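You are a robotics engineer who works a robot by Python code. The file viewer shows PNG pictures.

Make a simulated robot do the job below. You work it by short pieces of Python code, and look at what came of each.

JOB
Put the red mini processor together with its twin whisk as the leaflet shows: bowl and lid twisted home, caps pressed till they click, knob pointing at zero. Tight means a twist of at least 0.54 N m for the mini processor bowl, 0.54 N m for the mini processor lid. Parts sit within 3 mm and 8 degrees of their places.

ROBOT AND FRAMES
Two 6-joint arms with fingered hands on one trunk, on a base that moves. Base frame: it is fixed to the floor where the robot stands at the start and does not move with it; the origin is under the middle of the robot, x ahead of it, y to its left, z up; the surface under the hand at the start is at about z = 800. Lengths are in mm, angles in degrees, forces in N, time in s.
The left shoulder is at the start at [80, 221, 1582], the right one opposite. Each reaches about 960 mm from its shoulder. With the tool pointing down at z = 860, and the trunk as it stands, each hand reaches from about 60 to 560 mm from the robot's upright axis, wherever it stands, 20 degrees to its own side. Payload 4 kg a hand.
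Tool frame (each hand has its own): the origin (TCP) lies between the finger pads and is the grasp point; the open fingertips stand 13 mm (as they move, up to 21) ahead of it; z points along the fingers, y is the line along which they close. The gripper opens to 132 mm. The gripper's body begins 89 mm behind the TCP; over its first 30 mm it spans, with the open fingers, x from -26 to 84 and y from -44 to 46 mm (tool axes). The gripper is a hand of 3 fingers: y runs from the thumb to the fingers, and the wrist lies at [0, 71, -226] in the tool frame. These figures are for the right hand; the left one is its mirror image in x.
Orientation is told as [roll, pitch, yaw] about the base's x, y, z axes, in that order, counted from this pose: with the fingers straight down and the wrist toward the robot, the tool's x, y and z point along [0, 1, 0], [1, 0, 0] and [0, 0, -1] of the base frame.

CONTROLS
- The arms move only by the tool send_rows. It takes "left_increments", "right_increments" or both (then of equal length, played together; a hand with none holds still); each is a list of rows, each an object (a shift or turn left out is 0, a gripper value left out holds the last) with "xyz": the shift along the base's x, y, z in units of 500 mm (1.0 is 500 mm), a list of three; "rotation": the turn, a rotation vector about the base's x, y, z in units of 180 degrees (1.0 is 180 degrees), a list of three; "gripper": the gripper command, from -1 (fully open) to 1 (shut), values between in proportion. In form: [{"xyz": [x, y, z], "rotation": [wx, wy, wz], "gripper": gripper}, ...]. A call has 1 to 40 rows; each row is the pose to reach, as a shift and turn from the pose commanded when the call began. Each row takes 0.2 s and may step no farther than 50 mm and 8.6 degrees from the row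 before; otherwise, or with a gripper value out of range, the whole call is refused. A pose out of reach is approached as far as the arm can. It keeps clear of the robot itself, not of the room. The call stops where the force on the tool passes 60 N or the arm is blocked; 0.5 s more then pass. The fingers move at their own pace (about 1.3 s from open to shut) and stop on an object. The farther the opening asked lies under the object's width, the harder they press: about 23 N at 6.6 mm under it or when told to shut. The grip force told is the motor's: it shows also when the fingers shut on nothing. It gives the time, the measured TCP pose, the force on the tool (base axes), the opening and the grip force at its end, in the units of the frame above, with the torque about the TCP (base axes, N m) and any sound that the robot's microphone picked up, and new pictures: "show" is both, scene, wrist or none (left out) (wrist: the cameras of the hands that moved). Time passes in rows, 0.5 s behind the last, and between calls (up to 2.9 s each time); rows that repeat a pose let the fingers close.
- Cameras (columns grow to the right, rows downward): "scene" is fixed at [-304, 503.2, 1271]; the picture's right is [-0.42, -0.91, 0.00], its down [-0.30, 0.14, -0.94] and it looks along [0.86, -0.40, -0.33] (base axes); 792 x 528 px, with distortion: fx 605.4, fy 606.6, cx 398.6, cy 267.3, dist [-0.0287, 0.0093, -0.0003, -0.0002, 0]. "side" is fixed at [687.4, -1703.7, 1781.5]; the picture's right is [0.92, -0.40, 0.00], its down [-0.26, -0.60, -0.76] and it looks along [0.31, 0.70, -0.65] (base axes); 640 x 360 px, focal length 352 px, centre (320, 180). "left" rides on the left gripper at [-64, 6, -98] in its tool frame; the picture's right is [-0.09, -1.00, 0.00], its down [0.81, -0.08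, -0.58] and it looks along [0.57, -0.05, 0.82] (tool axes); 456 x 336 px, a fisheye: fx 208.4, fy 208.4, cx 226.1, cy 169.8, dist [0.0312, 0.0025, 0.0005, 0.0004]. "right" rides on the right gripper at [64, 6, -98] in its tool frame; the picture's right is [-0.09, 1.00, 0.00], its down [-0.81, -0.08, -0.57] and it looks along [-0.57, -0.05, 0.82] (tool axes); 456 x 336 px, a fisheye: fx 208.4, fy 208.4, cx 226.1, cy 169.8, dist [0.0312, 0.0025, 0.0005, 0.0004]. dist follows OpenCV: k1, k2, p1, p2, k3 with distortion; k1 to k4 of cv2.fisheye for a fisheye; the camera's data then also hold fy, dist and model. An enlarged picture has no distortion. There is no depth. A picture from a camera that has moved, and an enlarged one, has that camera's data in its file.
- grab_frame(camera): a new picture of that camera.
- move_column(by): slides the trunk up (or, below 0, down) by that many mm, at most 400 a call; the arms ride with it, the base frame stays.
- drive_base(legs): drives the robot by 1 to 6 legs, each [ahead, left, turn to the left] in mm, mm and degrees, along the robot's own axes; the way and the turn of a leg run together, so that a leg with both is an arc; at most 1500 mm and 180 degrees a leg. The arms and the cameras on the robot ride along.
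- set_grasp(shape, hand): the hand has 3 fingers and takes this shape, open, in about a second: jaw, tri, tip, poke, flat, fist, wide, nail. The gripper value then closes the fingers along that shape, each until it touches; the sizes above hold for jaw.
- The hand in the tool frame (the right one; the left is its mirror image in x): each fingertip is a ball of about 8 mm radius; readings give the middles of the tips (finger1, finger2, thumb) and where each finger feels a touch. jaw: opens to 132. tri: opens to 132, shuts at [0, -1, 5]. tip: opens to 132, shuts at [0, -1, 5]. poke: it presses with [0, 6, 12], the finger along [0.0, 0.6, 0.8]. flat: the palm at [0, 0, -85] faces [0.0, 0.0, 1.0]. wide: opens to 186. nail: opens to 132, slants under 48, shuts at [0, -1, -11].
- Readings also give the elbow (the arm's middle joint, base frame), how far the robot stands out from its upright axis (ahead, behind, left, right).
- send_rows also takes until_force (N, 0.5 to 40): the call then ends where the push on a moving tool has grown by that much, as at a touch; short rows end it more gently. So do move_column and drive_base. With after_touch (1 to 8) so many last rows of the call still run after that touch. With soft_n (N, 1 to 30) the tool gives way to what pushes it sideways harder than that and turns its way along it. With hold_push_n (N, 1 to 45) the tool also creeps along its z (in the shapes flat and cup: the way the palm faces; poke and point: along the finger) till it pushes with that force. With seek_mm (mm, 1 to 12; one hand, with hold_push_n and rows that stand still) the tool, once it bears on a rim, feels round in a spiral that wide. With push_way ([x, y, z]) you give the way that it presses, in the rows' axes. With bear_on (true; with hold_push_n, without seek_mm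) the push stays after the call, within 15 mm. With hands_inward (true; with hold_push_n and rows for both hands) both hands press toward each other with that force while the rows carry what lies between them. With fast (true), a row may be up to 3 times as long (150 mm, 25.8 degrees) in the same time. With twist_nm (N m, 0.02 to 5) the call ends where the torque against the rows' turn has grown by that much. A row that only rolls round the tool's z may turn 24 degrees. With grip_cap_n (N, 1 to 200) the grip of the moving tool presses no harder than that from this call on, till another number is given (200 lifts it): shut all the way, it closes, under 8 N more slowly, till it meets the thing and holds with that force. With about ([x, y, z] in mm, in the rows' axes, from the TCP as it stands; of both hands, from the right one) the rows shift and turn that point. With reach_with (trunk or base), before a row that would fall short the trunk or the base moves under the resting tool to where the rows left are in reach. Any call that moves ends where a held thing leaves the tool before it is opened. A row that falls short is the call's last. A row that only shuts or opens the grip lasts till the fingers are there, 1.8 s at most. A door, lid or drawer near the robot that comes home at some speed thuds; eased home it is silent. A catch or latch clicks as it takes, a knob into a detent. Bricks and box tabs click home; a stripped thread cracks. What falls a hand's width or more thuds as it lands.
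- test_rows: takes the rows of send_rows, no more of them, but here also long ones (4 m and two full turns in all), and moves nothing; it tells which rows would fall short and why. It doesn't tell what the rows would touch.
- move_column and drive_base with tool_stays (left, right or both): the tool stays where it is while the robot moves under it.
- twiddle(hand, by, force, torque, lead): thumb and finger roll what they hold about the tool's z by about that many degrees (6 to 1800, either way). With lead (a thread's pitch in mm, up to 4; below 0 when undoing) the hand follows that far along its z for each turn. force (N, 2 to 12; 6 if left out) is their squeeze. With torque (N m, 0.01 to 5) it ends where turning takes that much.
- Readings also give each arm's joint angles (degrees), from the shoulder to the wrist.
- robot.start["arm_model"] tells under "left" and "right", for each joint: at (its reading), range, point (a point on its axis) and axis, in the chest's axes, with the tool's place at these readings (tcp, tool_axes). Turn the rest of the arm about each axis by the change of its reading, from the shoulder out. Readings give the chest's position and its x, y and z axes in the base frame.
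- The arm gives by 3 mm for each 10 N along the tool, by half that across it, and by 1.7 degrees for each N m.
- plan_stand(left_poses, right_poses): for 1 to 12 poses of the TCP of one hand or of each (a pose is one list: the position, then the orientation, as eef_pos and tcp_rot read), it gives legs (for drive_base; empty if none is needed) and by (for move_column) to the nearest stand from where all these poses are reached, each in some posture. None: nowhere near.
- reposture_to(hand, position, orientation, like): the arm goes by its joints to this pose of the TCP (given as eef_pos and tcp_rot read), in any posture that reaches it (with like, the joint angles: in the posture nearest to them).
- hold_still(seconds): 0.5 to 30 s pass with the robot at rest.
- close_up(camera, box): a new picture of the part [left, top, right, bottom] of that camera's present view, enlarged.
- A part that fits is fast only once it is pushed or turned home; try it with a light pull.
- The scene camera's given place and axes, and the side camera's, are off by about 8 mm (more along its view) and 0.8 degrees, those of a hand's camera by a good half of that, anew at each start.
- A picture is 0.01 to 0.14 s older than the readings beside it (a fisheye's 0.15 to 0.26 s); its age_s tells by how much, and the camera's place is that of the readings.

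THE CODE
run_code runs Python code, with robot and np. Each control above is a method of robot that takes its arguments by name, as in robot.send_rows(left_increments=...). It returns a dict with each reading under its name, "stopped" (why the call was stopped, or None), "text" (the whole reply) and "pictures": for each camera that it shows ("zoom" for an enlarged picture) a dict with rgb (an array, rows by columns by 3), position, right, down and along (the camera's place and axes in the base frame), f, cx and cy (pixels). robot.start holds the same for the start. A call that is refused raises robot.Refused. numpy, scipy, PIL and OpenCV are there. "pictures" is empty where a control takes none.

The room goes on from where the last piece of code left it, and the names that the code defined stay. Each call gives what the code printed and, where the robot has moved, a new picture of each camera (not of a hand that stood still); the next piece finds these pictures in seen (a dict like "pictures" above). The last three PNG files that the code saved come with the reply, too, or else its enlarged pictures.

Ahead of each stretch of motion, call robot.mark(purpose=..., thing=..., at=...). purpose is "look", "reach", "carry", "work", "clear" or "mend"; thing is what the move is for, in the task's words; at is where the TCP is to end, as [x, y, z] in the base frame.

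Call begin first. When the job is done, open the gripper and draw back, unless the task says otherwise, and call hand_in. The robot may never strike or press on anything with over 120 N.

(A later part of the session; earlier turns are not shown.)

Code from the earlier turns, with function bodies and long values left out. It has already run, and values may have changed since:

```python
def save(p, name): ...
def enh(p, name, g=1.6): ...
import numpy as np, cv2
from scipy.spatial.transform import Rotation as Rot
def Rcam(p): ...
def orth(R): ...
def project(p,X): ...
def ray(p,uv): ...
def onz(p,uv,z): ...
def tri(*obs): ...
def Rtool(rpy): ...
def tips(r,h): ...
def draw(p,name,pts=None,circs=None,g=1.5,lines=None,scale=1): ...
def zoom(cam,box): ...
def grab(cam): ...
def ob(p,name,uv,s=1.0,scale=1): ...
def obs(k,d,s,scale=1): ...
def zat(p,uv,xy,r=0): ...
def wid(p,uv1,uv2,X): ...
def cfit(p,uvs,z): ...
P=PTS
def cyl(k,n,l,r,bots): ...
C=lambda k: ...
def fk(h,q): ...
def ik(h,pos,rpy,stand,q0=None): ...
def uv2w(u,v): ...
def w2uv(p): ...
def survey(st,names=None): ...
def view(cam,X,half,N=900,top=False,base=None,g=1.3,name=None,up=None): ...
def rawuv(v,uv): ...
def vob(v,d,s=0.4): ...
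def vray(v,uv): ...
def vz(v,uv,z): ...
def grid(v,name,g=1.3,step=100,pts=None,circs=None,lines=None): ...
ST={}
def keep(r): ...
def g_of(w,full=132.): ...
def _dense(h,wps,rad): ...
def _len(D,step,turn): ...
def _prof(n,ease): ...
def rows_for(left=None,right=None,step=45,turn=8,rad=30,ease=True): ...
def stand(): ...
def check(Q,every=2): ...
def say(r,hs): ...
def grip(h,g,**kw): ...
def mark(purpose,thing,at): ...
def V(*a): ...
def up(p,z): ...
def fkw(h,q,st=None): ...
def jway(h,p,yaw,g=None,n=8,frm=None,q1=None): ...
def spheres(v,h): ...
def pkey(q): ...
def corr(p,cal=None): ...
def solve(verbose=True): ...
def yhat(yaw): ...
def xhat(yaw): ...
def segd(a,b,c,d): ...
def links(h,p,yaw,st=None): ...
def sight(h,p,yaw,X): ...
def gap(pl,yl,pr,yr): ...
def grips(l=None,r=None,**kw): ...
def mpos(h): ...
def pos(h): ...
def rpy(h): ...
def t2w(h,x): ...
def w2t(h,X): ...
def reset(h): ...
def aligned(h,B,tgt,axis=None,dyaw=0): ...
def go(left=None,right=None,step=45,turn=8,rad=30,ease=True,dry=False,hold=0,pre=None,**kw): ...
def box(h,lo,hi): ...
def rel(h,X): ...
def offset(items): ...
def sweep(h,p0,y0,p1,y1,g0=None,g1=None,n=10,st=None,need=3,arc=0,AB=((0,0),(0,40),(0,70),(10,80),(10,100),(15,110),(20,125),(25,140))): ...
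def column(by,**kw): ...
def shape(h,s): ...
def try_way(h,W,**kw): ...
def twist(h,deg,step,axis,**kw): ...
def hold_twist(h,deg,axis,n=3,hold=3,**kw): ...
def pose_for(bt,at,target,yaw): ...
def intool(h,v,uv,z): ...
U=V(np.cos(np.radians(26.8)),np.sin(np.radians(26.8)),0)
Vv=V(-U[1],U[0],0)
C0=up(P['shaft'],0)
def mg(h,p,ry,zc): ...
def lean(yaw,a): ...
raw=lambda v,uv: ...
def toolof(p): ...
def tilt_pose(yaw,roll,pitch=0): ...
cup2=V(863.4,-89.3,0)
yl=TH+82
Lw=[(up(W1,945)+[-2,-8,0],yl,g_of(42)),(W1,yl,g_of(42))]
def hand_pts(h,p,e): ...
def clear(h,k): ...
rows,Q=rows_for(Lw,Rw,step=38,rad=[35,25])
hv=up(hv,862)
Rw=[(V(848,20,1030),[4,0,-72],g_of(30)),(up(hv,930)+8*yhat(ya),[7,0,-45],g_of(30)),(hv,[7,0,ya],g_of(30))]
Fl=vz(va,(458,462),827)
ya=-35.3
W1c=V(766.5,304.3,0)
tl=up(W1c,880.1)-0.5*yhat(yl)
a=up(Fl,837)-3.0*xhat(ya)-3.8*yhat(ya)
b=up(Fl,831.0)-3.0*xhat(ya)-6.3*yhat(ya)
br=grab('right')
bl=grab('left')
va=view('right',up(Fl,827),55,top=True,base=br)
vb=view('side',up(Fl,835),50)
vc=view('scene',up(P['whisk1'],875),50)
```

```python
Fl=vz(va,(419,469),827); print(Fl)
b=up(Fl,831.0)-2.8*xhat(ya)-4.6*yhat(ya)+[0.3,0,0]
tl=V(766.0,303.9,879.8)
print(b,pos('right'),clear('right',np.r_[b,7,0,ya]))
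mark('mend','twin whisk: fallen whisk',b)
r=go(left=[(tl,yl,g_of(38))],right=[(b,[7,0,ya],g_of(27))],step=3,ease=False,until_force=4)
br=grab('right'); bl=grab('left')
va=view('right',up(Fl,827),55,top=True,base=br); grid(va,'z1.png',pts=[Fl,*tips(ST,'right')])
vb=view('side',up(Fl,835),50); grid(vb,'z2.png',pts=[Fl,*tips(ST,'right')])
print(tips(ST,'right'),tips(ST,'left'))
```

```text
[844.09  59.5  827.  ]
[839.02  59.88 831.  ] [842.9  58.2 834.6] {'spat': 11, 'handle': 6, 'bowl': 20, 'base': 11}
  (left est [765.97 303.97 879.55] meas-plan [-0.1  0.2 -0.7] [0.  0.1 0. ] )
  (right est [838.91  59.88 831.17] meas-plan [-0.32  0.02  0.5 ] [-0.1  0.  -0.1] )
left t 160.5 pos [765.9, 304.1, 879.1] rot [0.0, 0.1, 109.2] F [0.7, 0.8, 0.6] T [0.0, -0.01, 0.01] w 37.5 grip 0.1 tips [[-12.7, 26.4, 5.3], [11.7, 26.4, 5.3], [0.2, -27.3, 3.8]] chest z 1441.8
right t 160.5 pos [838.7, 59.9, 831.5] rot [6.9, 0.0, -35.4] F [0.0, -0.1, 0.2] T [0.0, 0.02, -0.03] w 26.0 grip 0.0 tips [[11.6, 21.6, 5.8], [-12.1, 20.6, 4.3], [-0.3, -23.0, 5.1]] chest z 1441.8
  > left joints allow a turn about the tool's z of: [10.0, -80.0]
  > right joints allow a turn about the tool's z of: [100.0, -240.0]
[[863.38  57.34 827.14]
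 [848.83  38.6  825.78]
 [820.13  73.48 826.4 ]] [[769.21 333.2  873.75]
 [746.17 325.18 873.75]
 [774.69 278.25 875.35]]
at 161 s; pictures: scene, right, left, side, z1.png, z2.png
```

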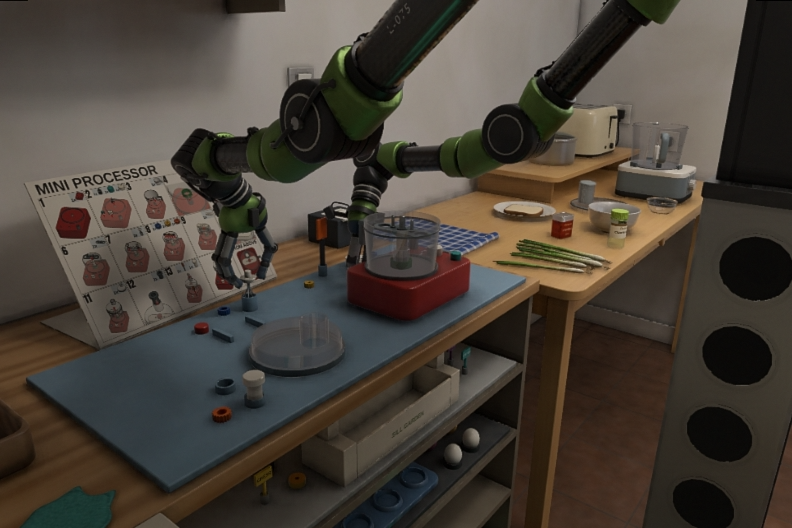

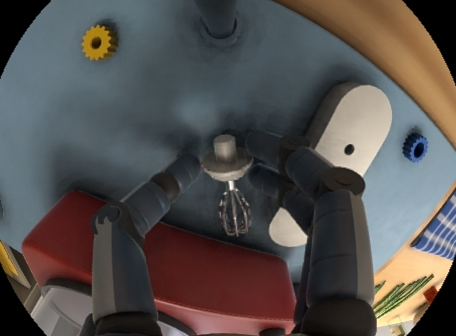

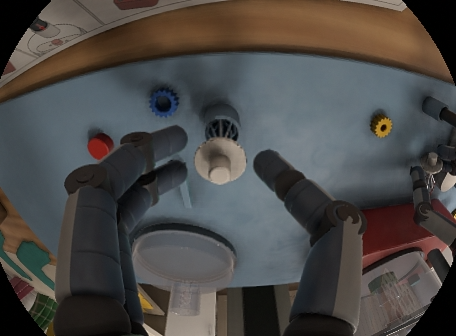

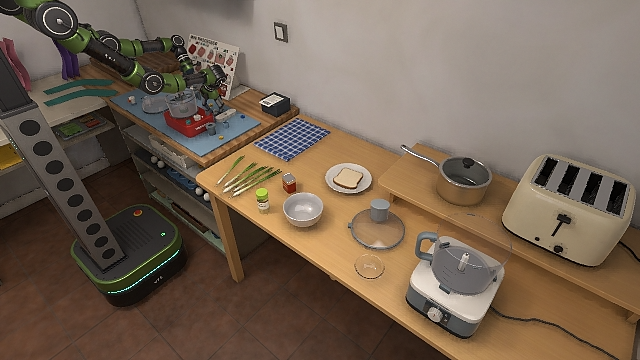

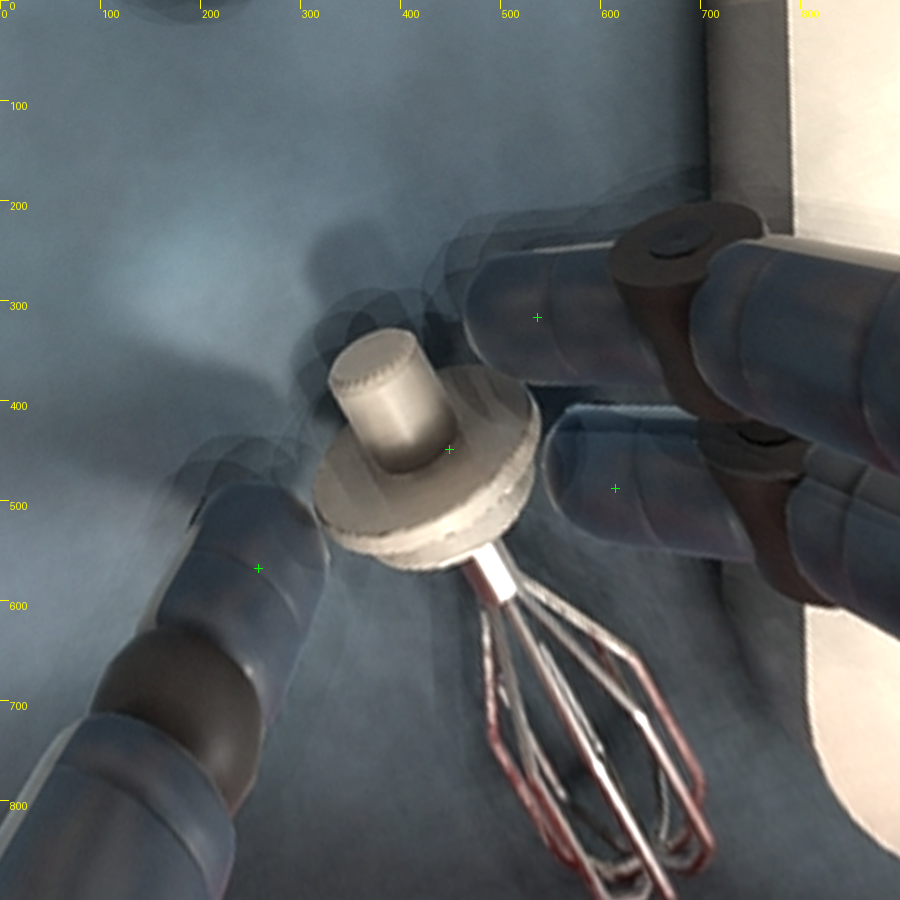

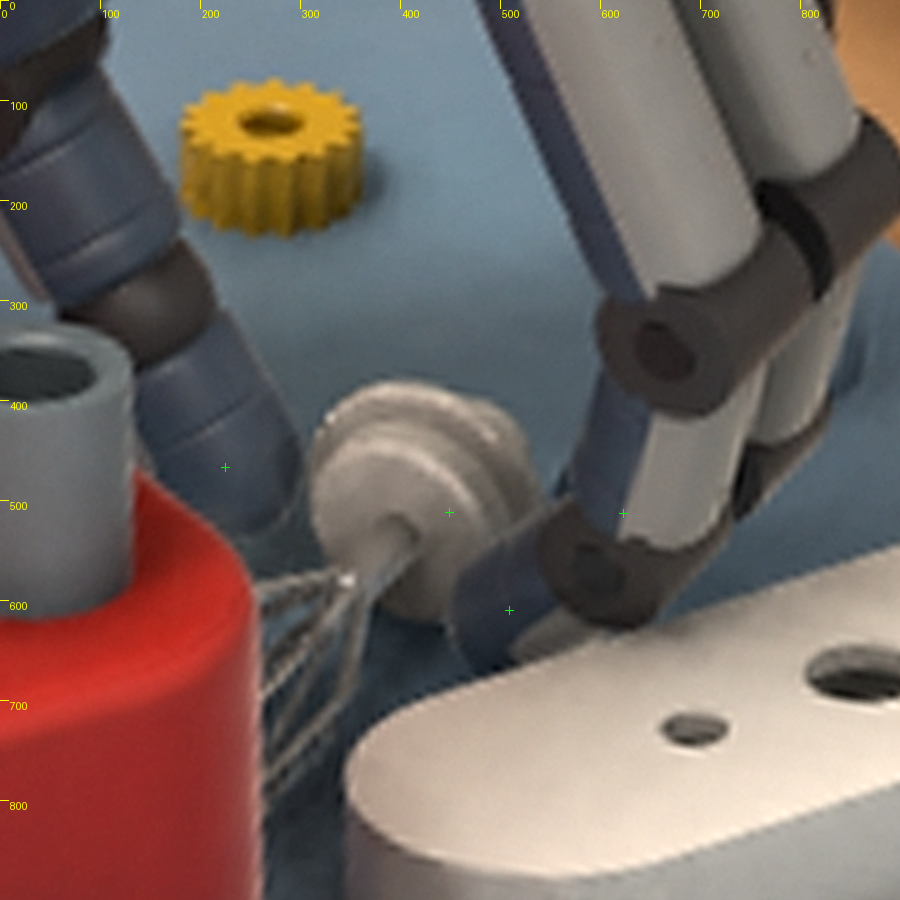

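```python
r=grips(l=g_of(12),r=1.0,grip_cap_n=8)
br=grab('right'); bl=grab('left')
va=view('right',t2w('right',[-15,0,5]),50,base=br); grid(va,'z1.png',pts=[*tips(ST,'right')])
vb=view('side',up(Fl,835),50); grid(vb,'z2.png',pts=[Fl,*tips(ST,'right')])
vc=view('scene',up(P['whisk1'],875),50); grid(vc,'z3.png',pts=[P['whisk1'],up(P['whisk1'],876.5),*tips(ST,'left')])
```

```text
left t 161.8 pos [765.8, 304.1, 879.1] rot [0.0, 0.1, 109.2] F [-0.2, -0.7, -0.6] T [-0.04, 0.01, -0.01] w 19.5 grip 7.6 tips [[-11.6, 13.2, 3.8], [11.8, 13.8, 3.3], [0.0, -13.2, 1.5]] chest z 1441.8
right t 161.8 pos [838.7, 59.8, 831.5] rot [6.9, 0.0, -35.4] F [-0.3, -0.2, -0.6] T [0.03, 0.01, 0.0] w 13.5 grip 7.9 tips [[11.6, 16.8, 6.2], [-12.5, 11.9, 5.3], [0.4, -15.1, 2.5]] chest z 1441.8
  > left_mean force: [-0.11, -0.26, -0.07]
  > right_mean force: [0.02, 0.18, 0.02]
  > right_touch: [[11.4, 11.8, 3.8], [-10.9, 5.3, 2.7], [2.2, -9.0, 3.5]]
  > left joints allow a turn about the tool's z of: [10.0, -80.0]
  > right joints allow a turn about the tool's z of: [100.0, -240.0]
at 162 s; pictures: scene, right, left, side, z1.png, z2.png, z3.png
```

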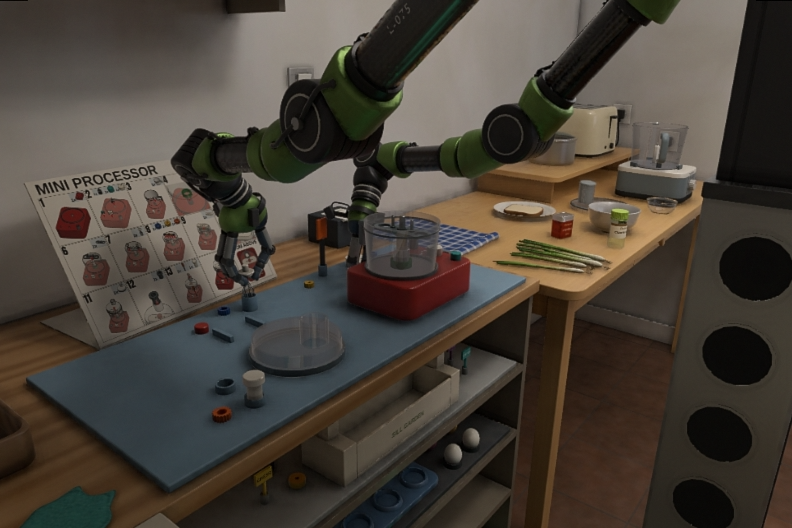

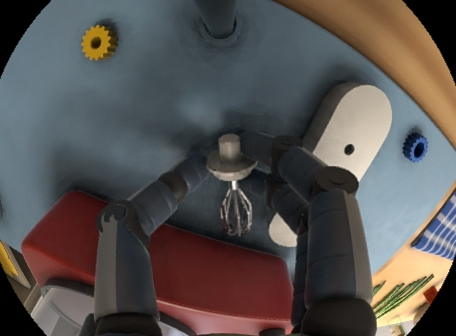

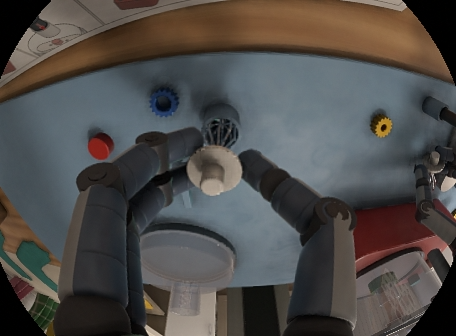

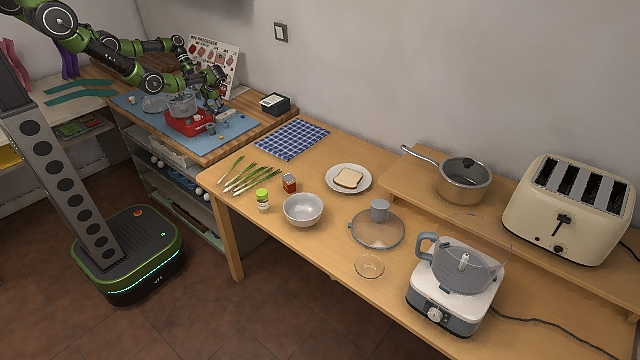

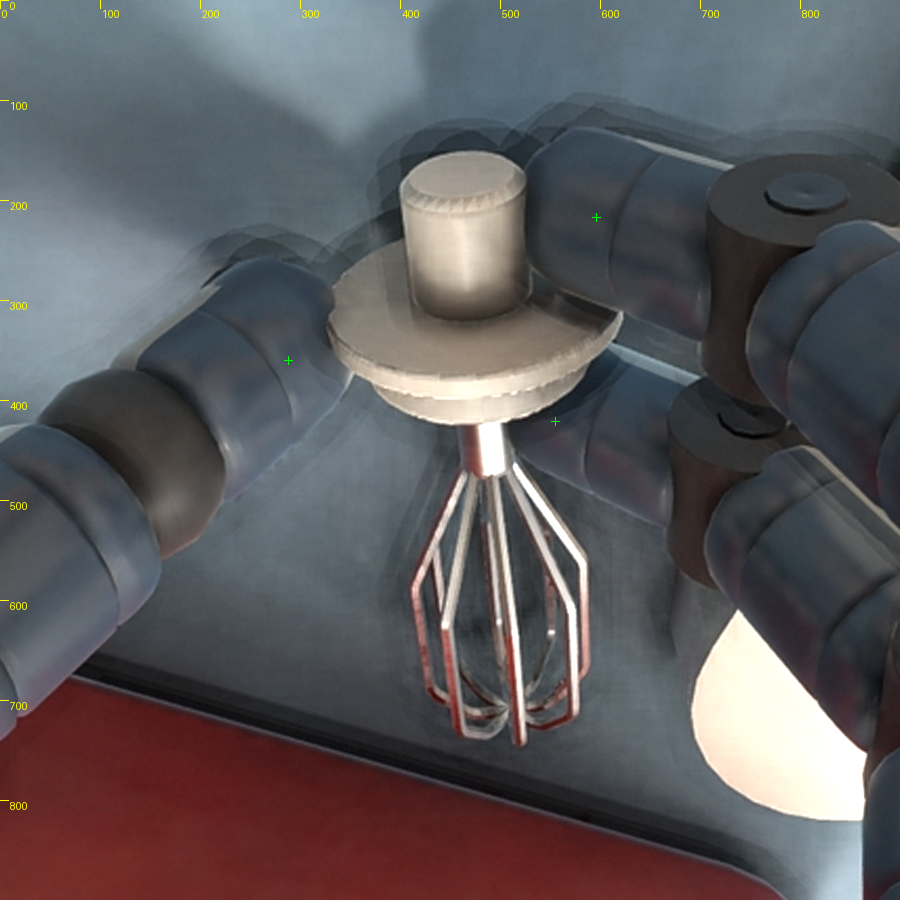

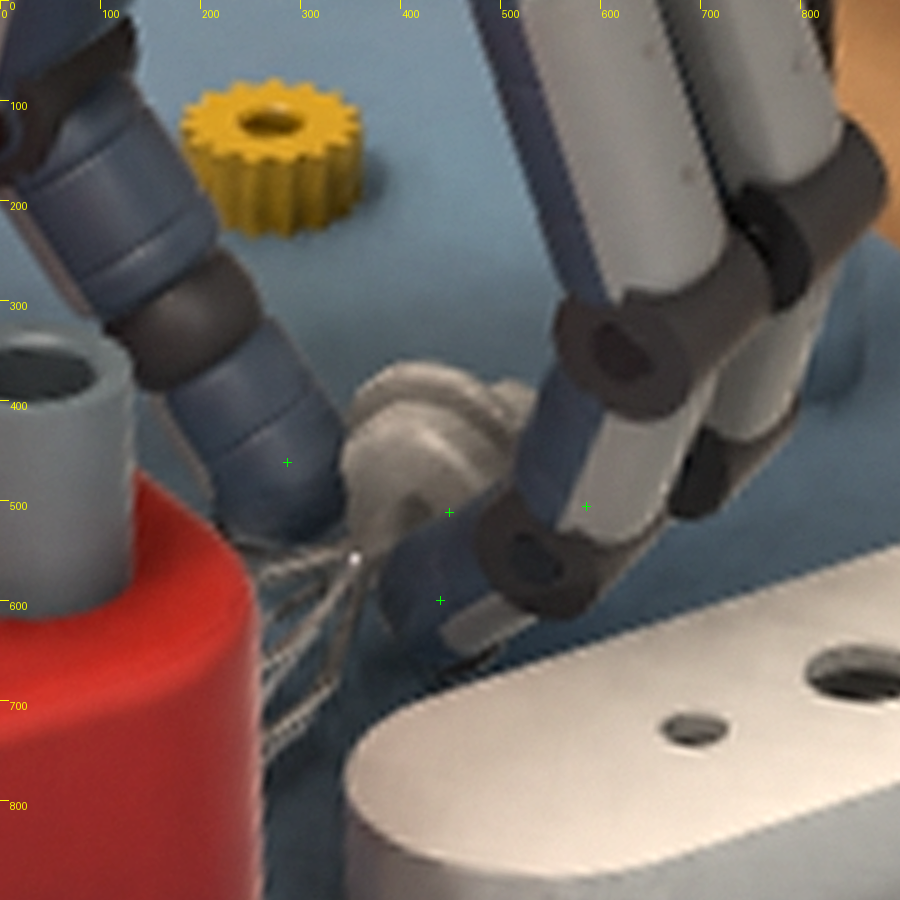

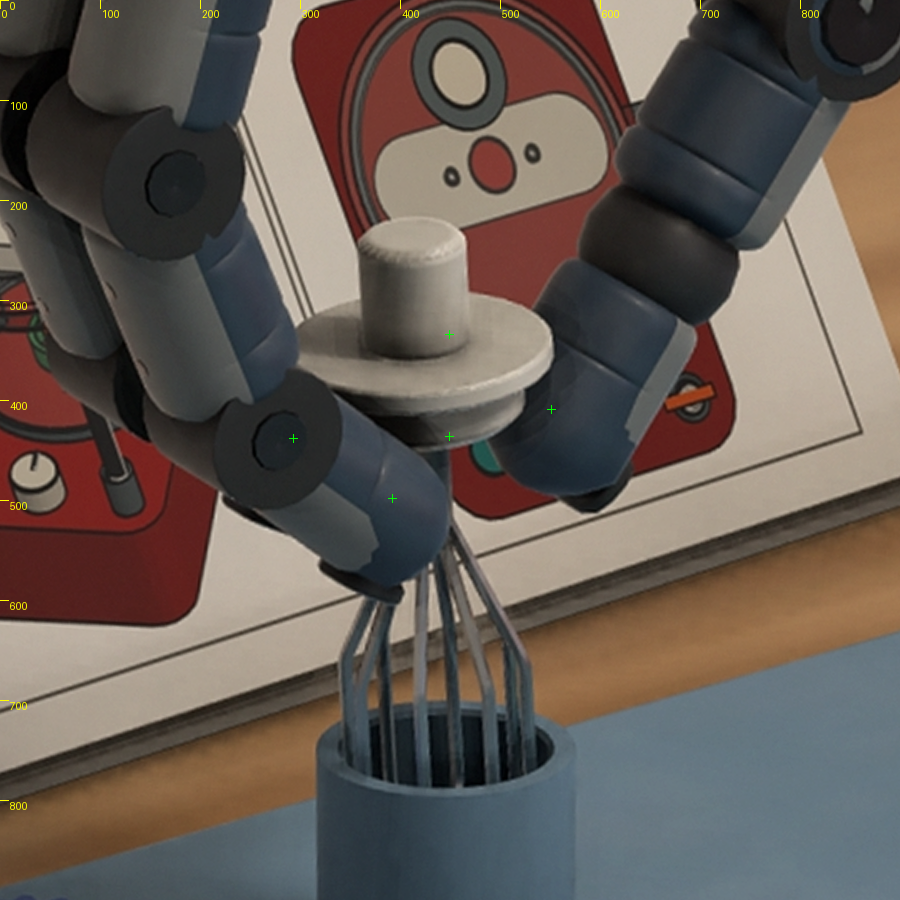

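```python
pr=pos('right'); pl=pos('left')
mark('mend','twin whisk: fallen whisk',up(pr,885))
r=go(left=[(up(pl,900),None,None)],right=[(up(pr,846),None,None),(up(pr,885)+10*yhat(ya)+3*xhat(ya),None,None)],step=14,rad=6,hold=1,grip_cap_n=6)
br=grab('right'); bl=grab('left')
va=view('right',t2w('right',[-15,0,5]),50,base=br); grid(va,'z1.png',pts=[*tips(ST,'right')])
vb=view('side',t2w('right',[-15,0,5]),60); grid(vb,'z2.png',pts=[*tips(ST,'right')])
vc=view('scene',up(P['whisk1'],880),60); grid(vc,'z3.png',pts=[P['whisk1'],up(P['whisk1'],876.5),*tips(ST,'left')])
```

```text
(left est [766.4  303.98 899.55] meas-plan [ 1.24  0.03 -1.3 ] [0.   0.06 0.  ] )
  (right est [848.73  56.54 885.  ] meas-plan [-0.2  -0.05  0.  ] [-0.06  0.   -0.06] )
left t 163.6 pos [767.2, 304.0, 898.7] rot [0.0, 0.1, 109.2] F [-0.5, -0.5, 0.2] T [0.01, 0.03, 0.01] w 11.7 grip 0.6 tips [[-12.3, 13.1, 4.8], [12.3, 14.2, 5.2], [0.1, -13.5, 3.9]] chest z 1441.8
right t 163.6 pos [848.6, 56.5, 885.0] rot [6.9, 0.0, -35.4] F [0.2, 0.5, -0.2] T [0.0, -0.01, 0.0] w 13.8 grip 6.5 tips [[12.3, 16.0, 4.8], [-11.3, 11.0, 4.8], [-0.3, -15.5, 4.1]] chest z 1441.8
  > right_touch: [[10.7, 11.9, 4.1], [-10.6, 5.9, 2.6], [1.8, -8.4, 2.3]]
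  > left joints allow a turn about the tool's z of: [20.0, -80.0]
  > right joints allow a turn about the tool's z of: [100.0, -30.0]
at 164 s; pictures: scene, right, left, side, z1.png, z2.png, z3.png
```

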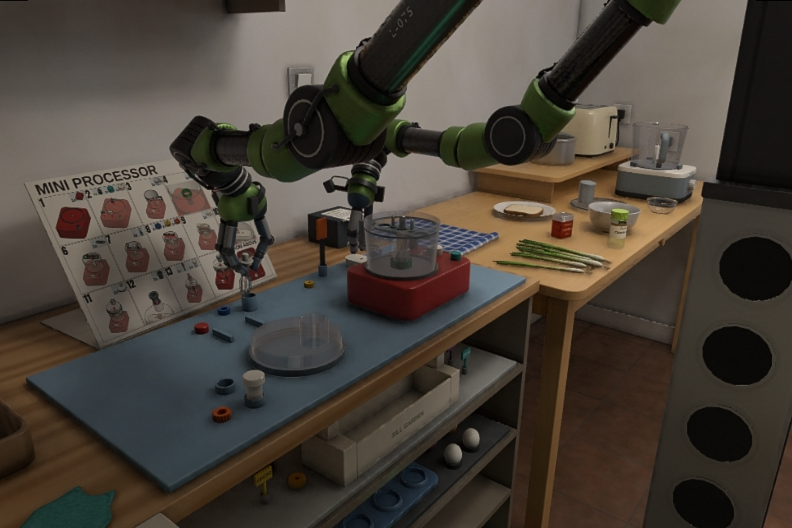

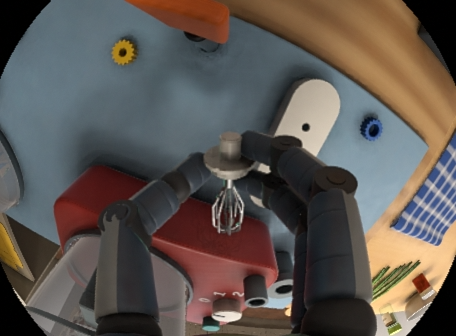

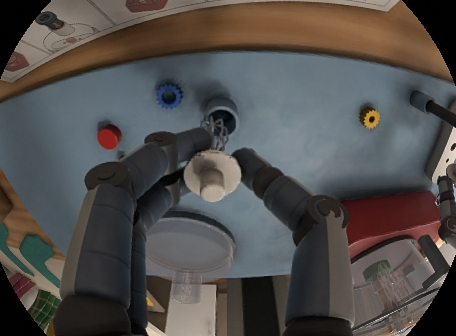

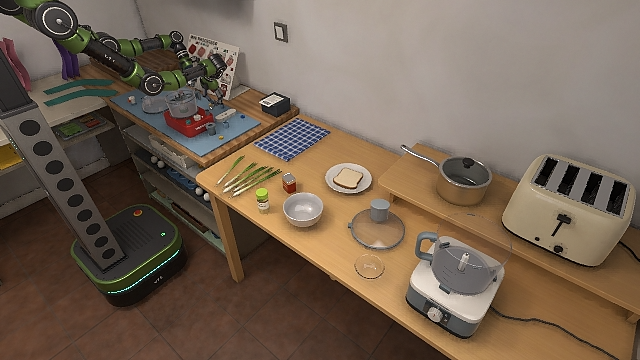

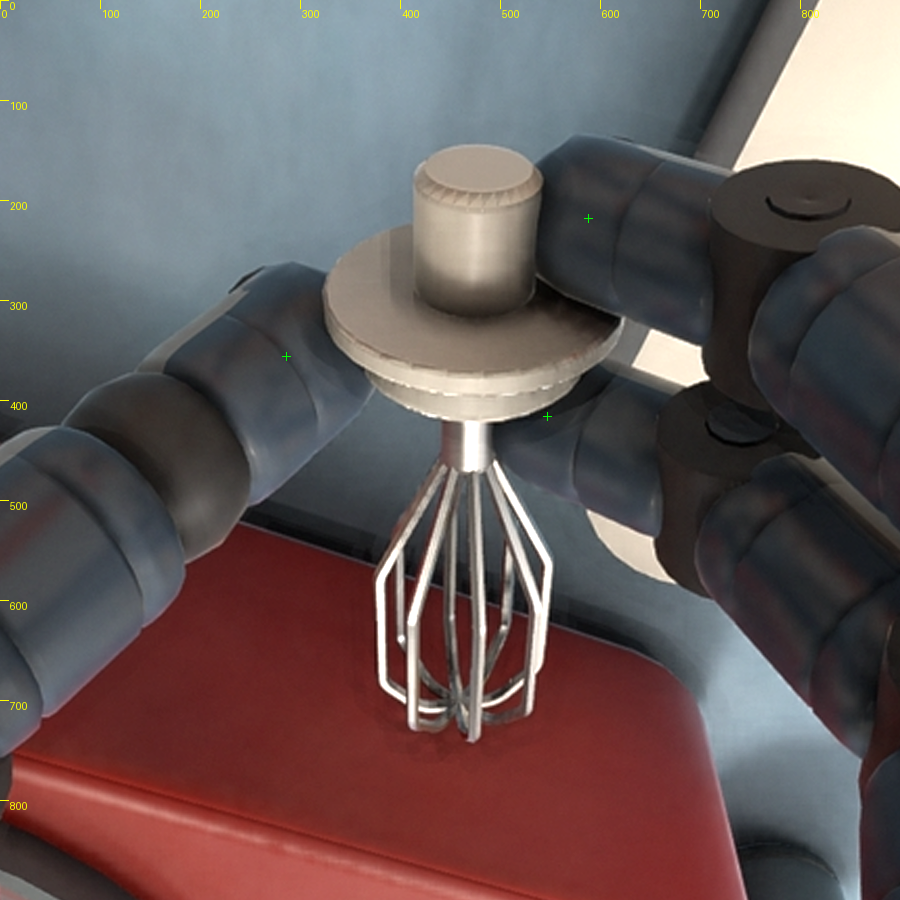

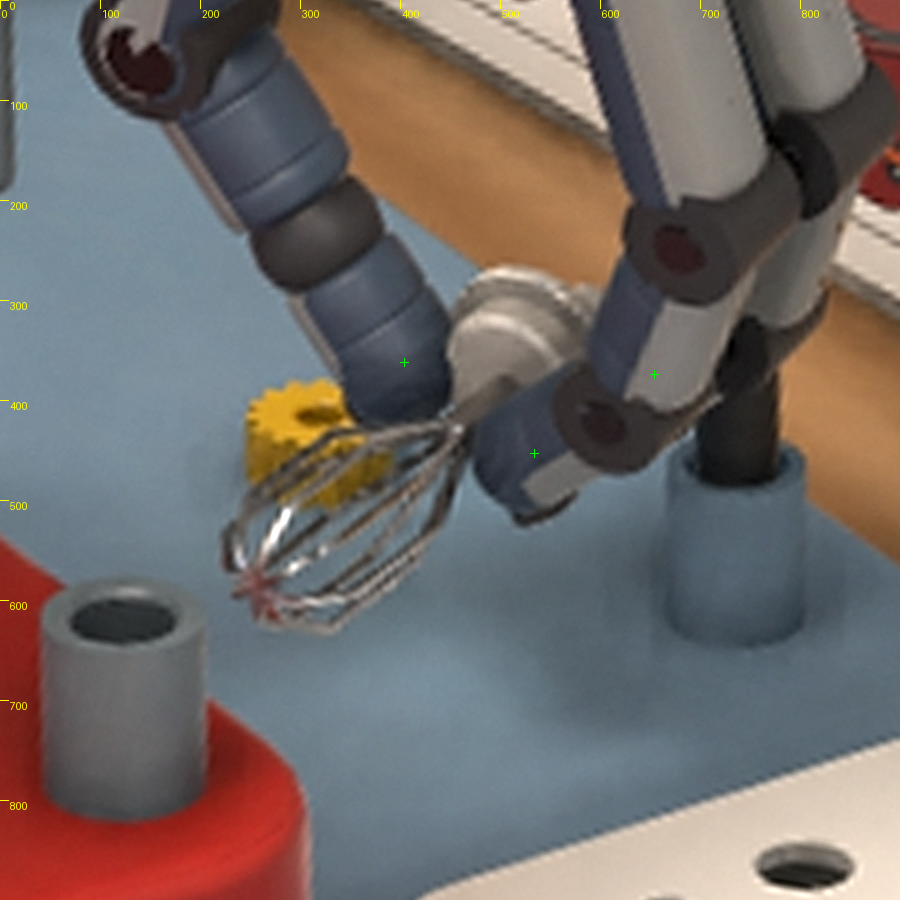

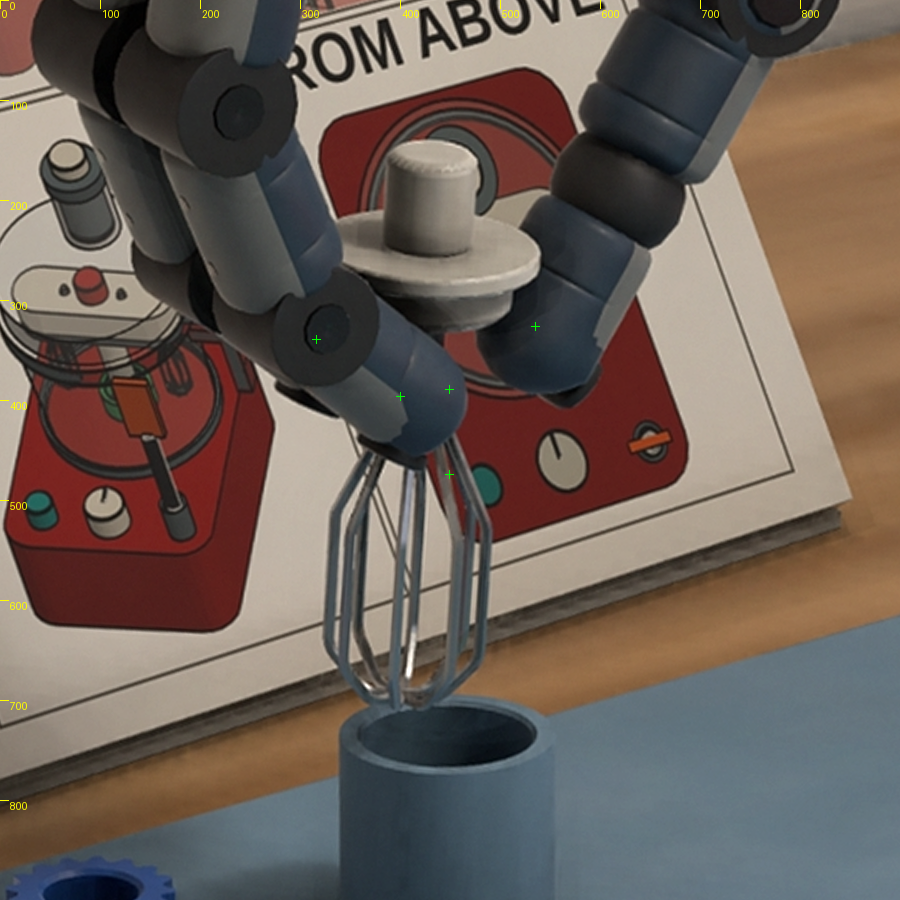

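```python
star,e=tri(vray(va,(456,712)),vray(vb,(257,588))); print(star,e)
neck,e=tri(vray(va,(467,455)),vray(vb,(462,420))); print(neck,e)
pr_,u_=vray(va,(478,169)); d_=ray(pr_,u_)[0]; o_=pr_['position']
print([(t,round(np.linalg.norm(o_+d_*t-star),1),np.round(w2t('right',o_+d_*t),1).tolist()) for t in(100,104,108,112,116)])
pr_,u1=vray(va,(324,310)); _,u2=vray(va,(622,318)); dd=ray(pr_,[u1,u2]); D=14.85/np.sin(np.arccos(dd[0]@dd[1])/2); m=dd.sum(0); m/=np.linalg.norm(m)
fc=o_+m*D; print('flange',w2t('right',fc),np.linalg.norm(fc-star),'star',w2t('right',star),'neck',w2t('right',neck))
vs=view('side',V(840,-80,850),110); grid(vs,'z1.png',pts=[up(cup2,835),up(cup2,812),up(C0,882)+80*U-140*Vv,P['sleeve']],circs=[(*cup2[:2],835,14.3)])
vp=view('right',V(810,-40,882),110,top=True,base=br); grid(vp,'z2.png',pts=[up(C0,882)+80*U-140*Vv,up(cup2,882)])
```

```text
[812.43  11.94 875.64] [0.5 0.5]
[842.48  45.06 882.28] [0.5 0.5]
[(100, np.float64(83.0), [23.9, 6.1, -6.6]), (104, np.float64(80.9), [22.2, 6.0, -3.0]), (108, np.float64(79.0), [20.4, 5.9, 0.6]), (112, np.float64(77.3), [18.7, 5.9, 4.2]), (116, np.float64(75.7), [16.9, 5.8, 7.8])]
flange [3.21 4.09 3.83] 61.70009897106507 star [-57.98  -3.67   2.41] neck [-13.1    1.64   1.16]
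at 164 s; pictures: z1.png, z2.png
```

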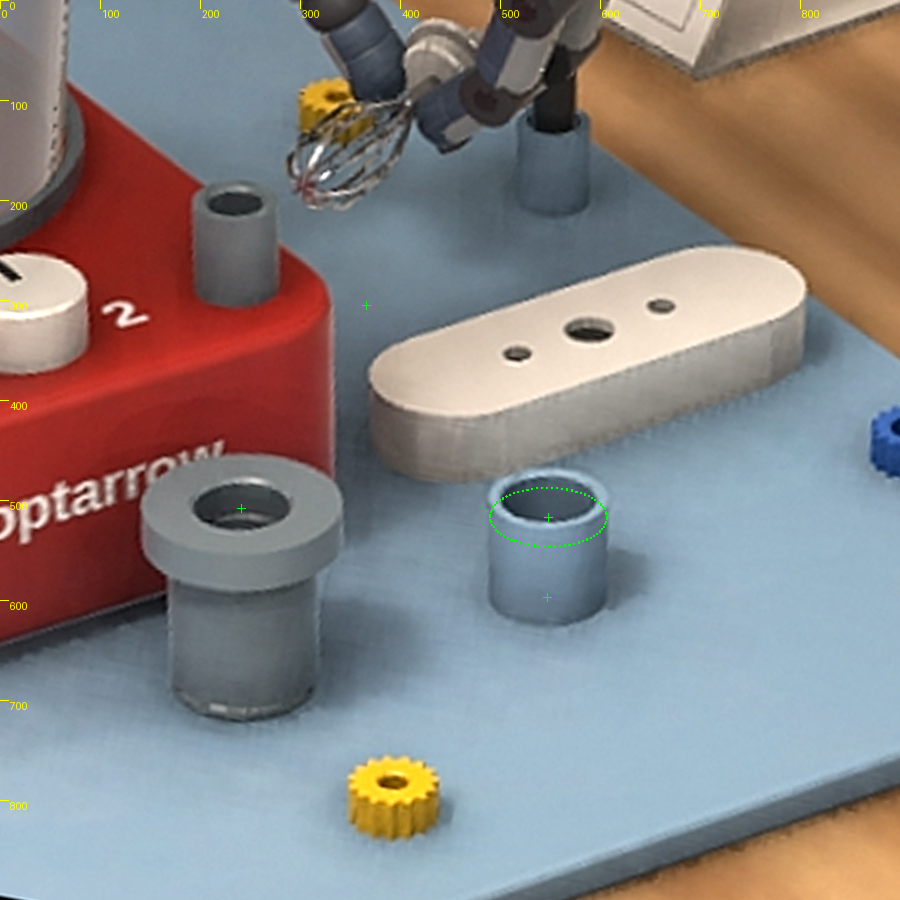

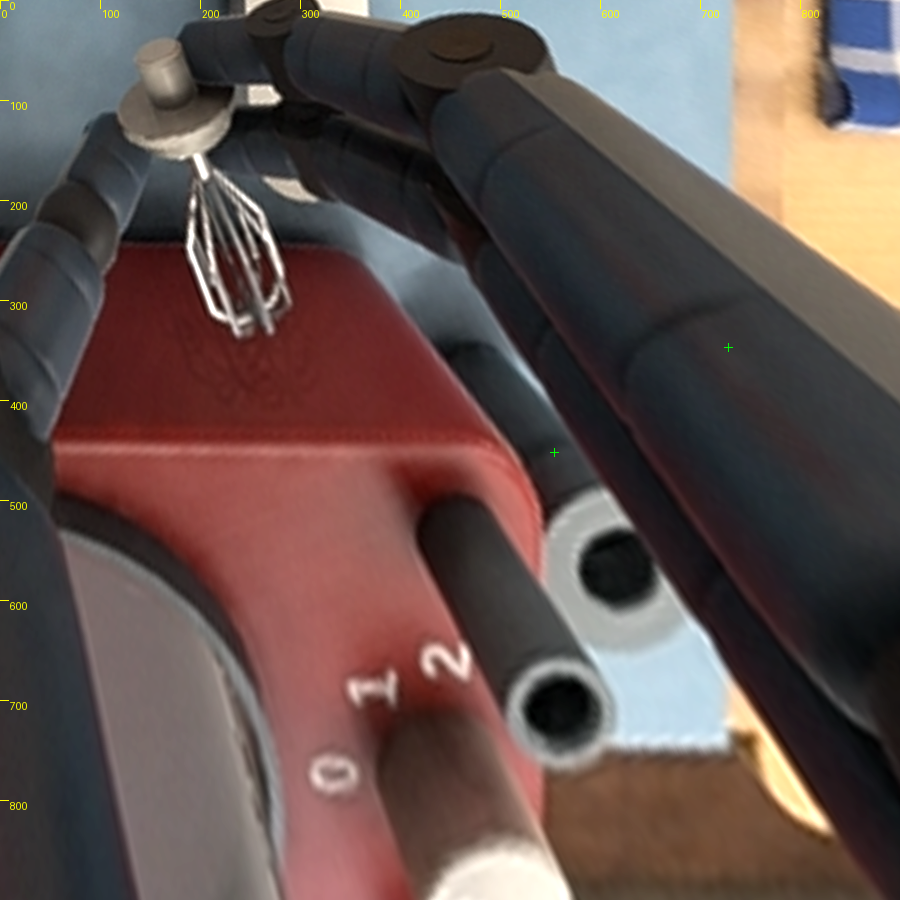

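```python
at2=V(0.992,0.124,-0.005); at2/=np.linalg.norm(at2); bt2=V(-58,-3.7,2.4)
def pose_h(bt,at,target,d):
    R=Rtool([90,0,d-90]); a=R@at; w=np.cross(a,[0,0,1]); n=np.linalg.norm(w); Rr=Rot.from_rotvec(w/n*np.arcsin(n))
    return np.array(target,float)-Rr.apply(R@bt), (Rr*Rot.from_euler('xyz',[90,0,d-90],degrees=True)).as_euler('xyz',degrees=True)
def clear(h,k,extra=None,op=0):
    X=hand_pts(h,k[:3],k[3:6]); R=Rtool(k[3:6])
    E=[[x,y-op,z] for x in(-9,9) for y,z in((-24,8),(-30,0),(-40,-14))]+[[x,y+op,z] for x in(-21,21) for y,z in((16,12),(26,4),(40,-8))]
    X=np.vstack([X,k[:3]+np.array(E+(extra or []),float)@R.T])
    w=np.c_[(X-C0)@U,(X-C0)@Vv,X[:,2]]
    sp=np.array([(P['spat']-C0)@U,(P['spat']-C0)@Vv]); N=lambda *a:round(float(np.linalg.norm(np.stack([np.maximum(b,0) for b in a],1),axis=1).min()))
    cyl=lambda c,r,z:N(np.hypot(*(X[:,:2]-c[:2]).T)-r,X[:,2]-z)
    return dict(spat=N(abs(w[:,0]-sp[0])-3,abs(w[:,1]-sp[1])-16,w[:,2]-940),handle=N(w[:,0]-107,70-w[:,0],abs(w[:,1])-8,w[:,2]-958,906-w[:,2]),bowl=cyl(C0,75,986),
      base=N(np.hypot(np.maximum(abs(w[:,0])-63,0),np.maximum(np.maximum(w[:,1]-70,-120-w[:,1]),0))-18,w[:,2]-882),holder=cyl(P['holder'],11,906),sleeve=cyl(P['sleeve'],24.5,863))
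wh=[[-60,-3.7+a,2.4+b] for a,b in((0,0),(10,0),(-10,0),(0,10),(0,-10))]
for d in(50,55,58,62):
    p,e=pose_h(bt2,at2,up(cup2,827),d); q1,er,m=ik('right',p,e,stand(),np.array([35,20,0,44,74,-103,-23.]))
    print(d,np.round(p,1),np.round(e,1),np.round(q1),round(er,1),round(m),clear('right',np.r_[p,e],op=8))
dcup=56
pc,ec=pose_h(bt2,at2,up(cup2,853),dcup)
pr=pos('right')
Rw=[(V(872,20,935),[14,-1,-35],None),(V(882,-70,950),[62,ec[1]*0.8,ec[2]],None),(up(pc,932),ec,None),(pc,ec,None)]
rows,Q=rows_for(None,Rw,step=30,turn=7,rad=[30,25,10])
for k in Q['right']: print(np.round(k[:6]),clear('right',k,wh))
go(right=Rw,step=30,turn=7,rad=[30,25,10],dry=True)
p,e=pose_h(bt2,at2,up(cup2,827),dcup); q1,er,m=ik('right',p,e,stand(),np.array([35,20,0,44,74,-103,-23.]))
x,y,hd,zc=stand(); Rz=Rot.from_euler('z',hd,degrees=True).as_matrix(); J=[Rz@(a+[3.3,1.2,0])+[x,y,zc] for a in fk('right',q1)[2]]; print(np.round(J))
vs=view('side',up(J[5],830),250); grid(vs,'z1.png',pts=[up(J[5],805)],circs=[(*J[5][:2],805,70)])
```

```text
50 [859.3 -88.7 885. ] [ 89.7  -7.1 -40. ] [ 35.  13.   0.  50.  82. -94. -33.] 0.0 21 {'spat': 173, 'handle': 134, 'bowl': 75, 'base': 6, 'holder': 17, 'sleeve': 0}
55 [859.3 -89.  885. ] [ 89.7  -7.1 -35. ] [ 35.  17.   0.  44.  79. -99. -36.] 0.0 16 {'spat': 175, 'handle': 137, 'bowl': 80, 'base': 8, 'holder': 19, 'sleeve': 0}
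58 [859.3 -89.2 885. ] [ 89.7  -7.1 -32. ] [  36.   20.    0.   39.   77. -101.  -38.] 0.0 14 {'spat': 177, 'handle': 139, 'bowl': 83, 'base': 10, 'holder': 20, 'sleeve': 0}
62 [859.3 -89.5 885. ] [ 89.7  -7.1 -28. ] [  36.   25.    0.   31.   74. -104.  -42.] 0.0 11 {'spat': 180, 'handle': 142, 'bowl': 87, 'base': 12, 'holder': 22, 'sleeve': 3}
[854.  48. 897.   9.  -0. -35.] {'spat': 47, 'handle': 12, 'bowl': 35, 'base': 20, 'holder': 47, 'sleeve': 105}
[864.  31. 919.  12.  -1. -35.] {'spat': 62, 'handle': 28, 'bowl': 44, 'base': 31, 'holder': 41, 'sleeve': 101}
[871.  14. 932.  18.  -1. -35.] {'spat': 75, 'handle': 47, 'bowl': 47, 'base': 36, 'holder': 36, 'sleeve': 94}
[874.  -1. 938.  25.  -2. -35.] {'spat': 86, 'handle': 59, 'bowl': 48, 'base': 35, 'holder': 35, 'sleeve': 88}
[876. -13. 941.  32.  -3. -35.] {'spat': 98, 'handle': 71, 'bowl': 51, 'base': 33, 'holder': 36, 'sleeve': 81}
[877. -26. 943.  39.  -3. -34.] {'spat': 109, 'handle': 84, 'bowl': 56, 'base': 34, 'holder': 41, 'sleeve': 75}
[879. -39. 945.  45.  -4. -34.] {'spat': 121, 'handle': 97, 'bowl': 62, 'base': 38, 'holder': 47, 'sleeve': 71}
[880. -51. 947.  52.  -5. -34.] {'spat': 133, 'handle': 110, 'bowl': 69, 'base': 44, 'holder': 50, 'sleeve': 68}
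[879. -61. 947.  59.  -5. -34.] {'spat': 144, 'handle': 121, 'bowl': 74, 'base': 48, 'holder': 47, 'sleeve': 66}
[877. -70. 946.  65.  -6. -34.] {'spat': 153, 'handle': 129, 'bowl': 78, 'base': 51, 'holder': 43, 'sleeve': 64}
[874. -77. 943.  72.  -6. -34.] {'spat': 161, 'handle': 135, 'bowl': 80, 'base': 52, 'holder': 38, 'sleeve': 60}
[868. -82. 939.  79.  -7. -34.] {'spat': 167, 'handle': 138, 'bowl': 80, 'base': 47, 'holder': 33, 'sleeve': 57}
[863. -86. 934.  85.  -7. -34.] {'spat': 174, 'handle': 140, 'bowl': 80, 'base': 39, 'holder': 29, 'sleeve': 47}
[859. -89. 921.  90.  -7. -34.] {'spat': 178, 'handle': 142, 'bowl': 81, 'base': 26, 'holder': 27, 'sleeve': 27}
[859. -89. 911.  90.  -7. -34.] {'spat': 178, 'handle': 142, 'bowl': 81, 'base': 19, 'holder': 27, 'sleeve': 17}
right rows 15 joint margins [10, 7, 10, 13, 15, 16, 14, 14, 14] end q [  36.   14.    0.   53.   80. -101.  -30.]
every row is in reach
right 
[[ 365. -255. 1546.]
 [ 365. -254. 1442.]
 [ 400. -259. 1335.]
 [ 515. -275. 1097.]
 [ 591. -286. 1010.]
 [ 791. -315.  895.]
 [ 784. -246.  889.]]
at 164 s; pictures: scene, side, z1.png
```

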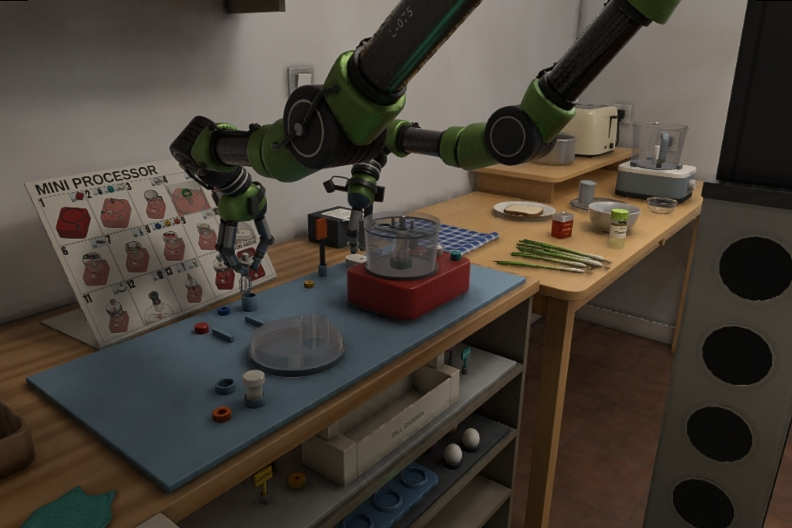

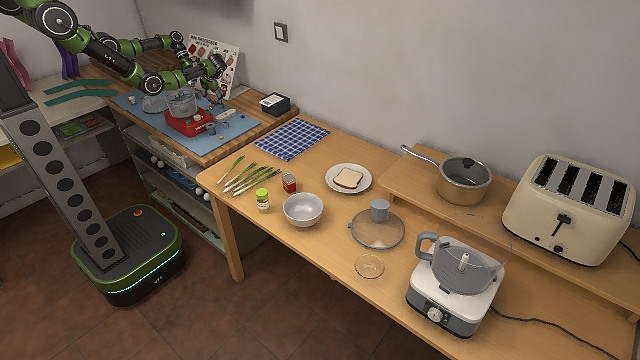

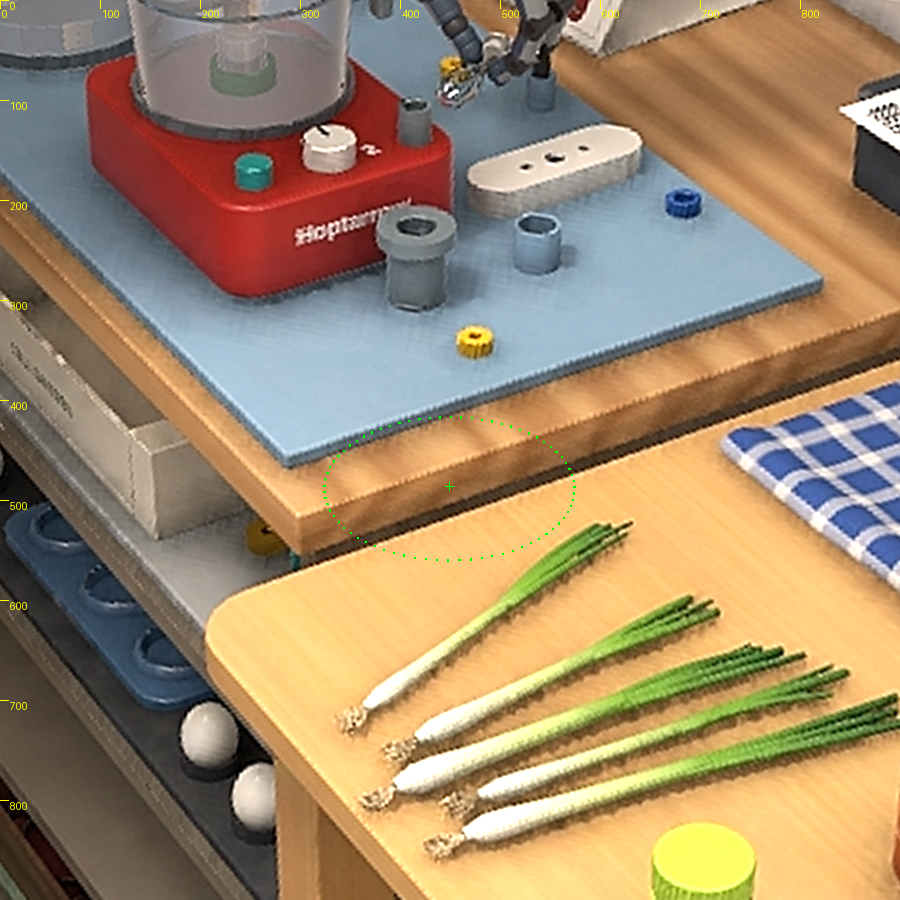

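```python
dcup=62
pc,ec=pose_h(bt2,at2,up(cup2,853),dcup)
Rw=[(V(872,20,935),[14,-1,-35],None),(V(882,-70,948),[62,ec[1]*0.8,-31],None),(up(pc,930),ec,None),(pc,ec,None)]
mark('mend','twin whisk: fallen whisk',pc)
r=go(right=Rw,step=30,turn=7,rad=[30,25,10],hold=1)
br=grab('right')
va=view('right',t2w('right',[-30,0,5]),55,base=br); grid(va,'z1.png',pts=[up(cup2,841.5),t2w('right',bt2)],circs=[(*cup2[:2],841.5,14.3)])
vb=view('side',up(cup2,870),70); grid(vb,'z2.png',pts=[up(cup2,841.5),t2w('right',bt2)])
vc=view('scene',up(cup2,885),70); grid(vc,'z3.png',pts=[up(cup2,841.5),t2w('right',bt2)])
```

```text
(right est [859.61 -89.61 911.01] meas-plan [ 0.9  -0.29 -0.02] [ 0.39 -0.18 -0.12] )
right t 167.1 pos [860.2, -89.8, 911.0] rot [90.1, -7.3, -28.1] F [0.3, 0.4, -0.8] T [0.0, 0.02, -0.02] w 13.2 grip 6.6 tips [[12.3, 16.0, 4.8], [-11.7, 11.7, 3.5], [0.1, -16.7, 3.8]] chest z 1441.7
  > right_touch: [[11.1, 11.1, 3.9], [-11.1, 4.5, 2.7], [1.3, -10.0, 3.6]]
  > right joints allow a turn about the tool's z of: [40.0, -140.0]
at 167 s; pictures: scene, right, side, z1.png, z2.png, z3.png
```

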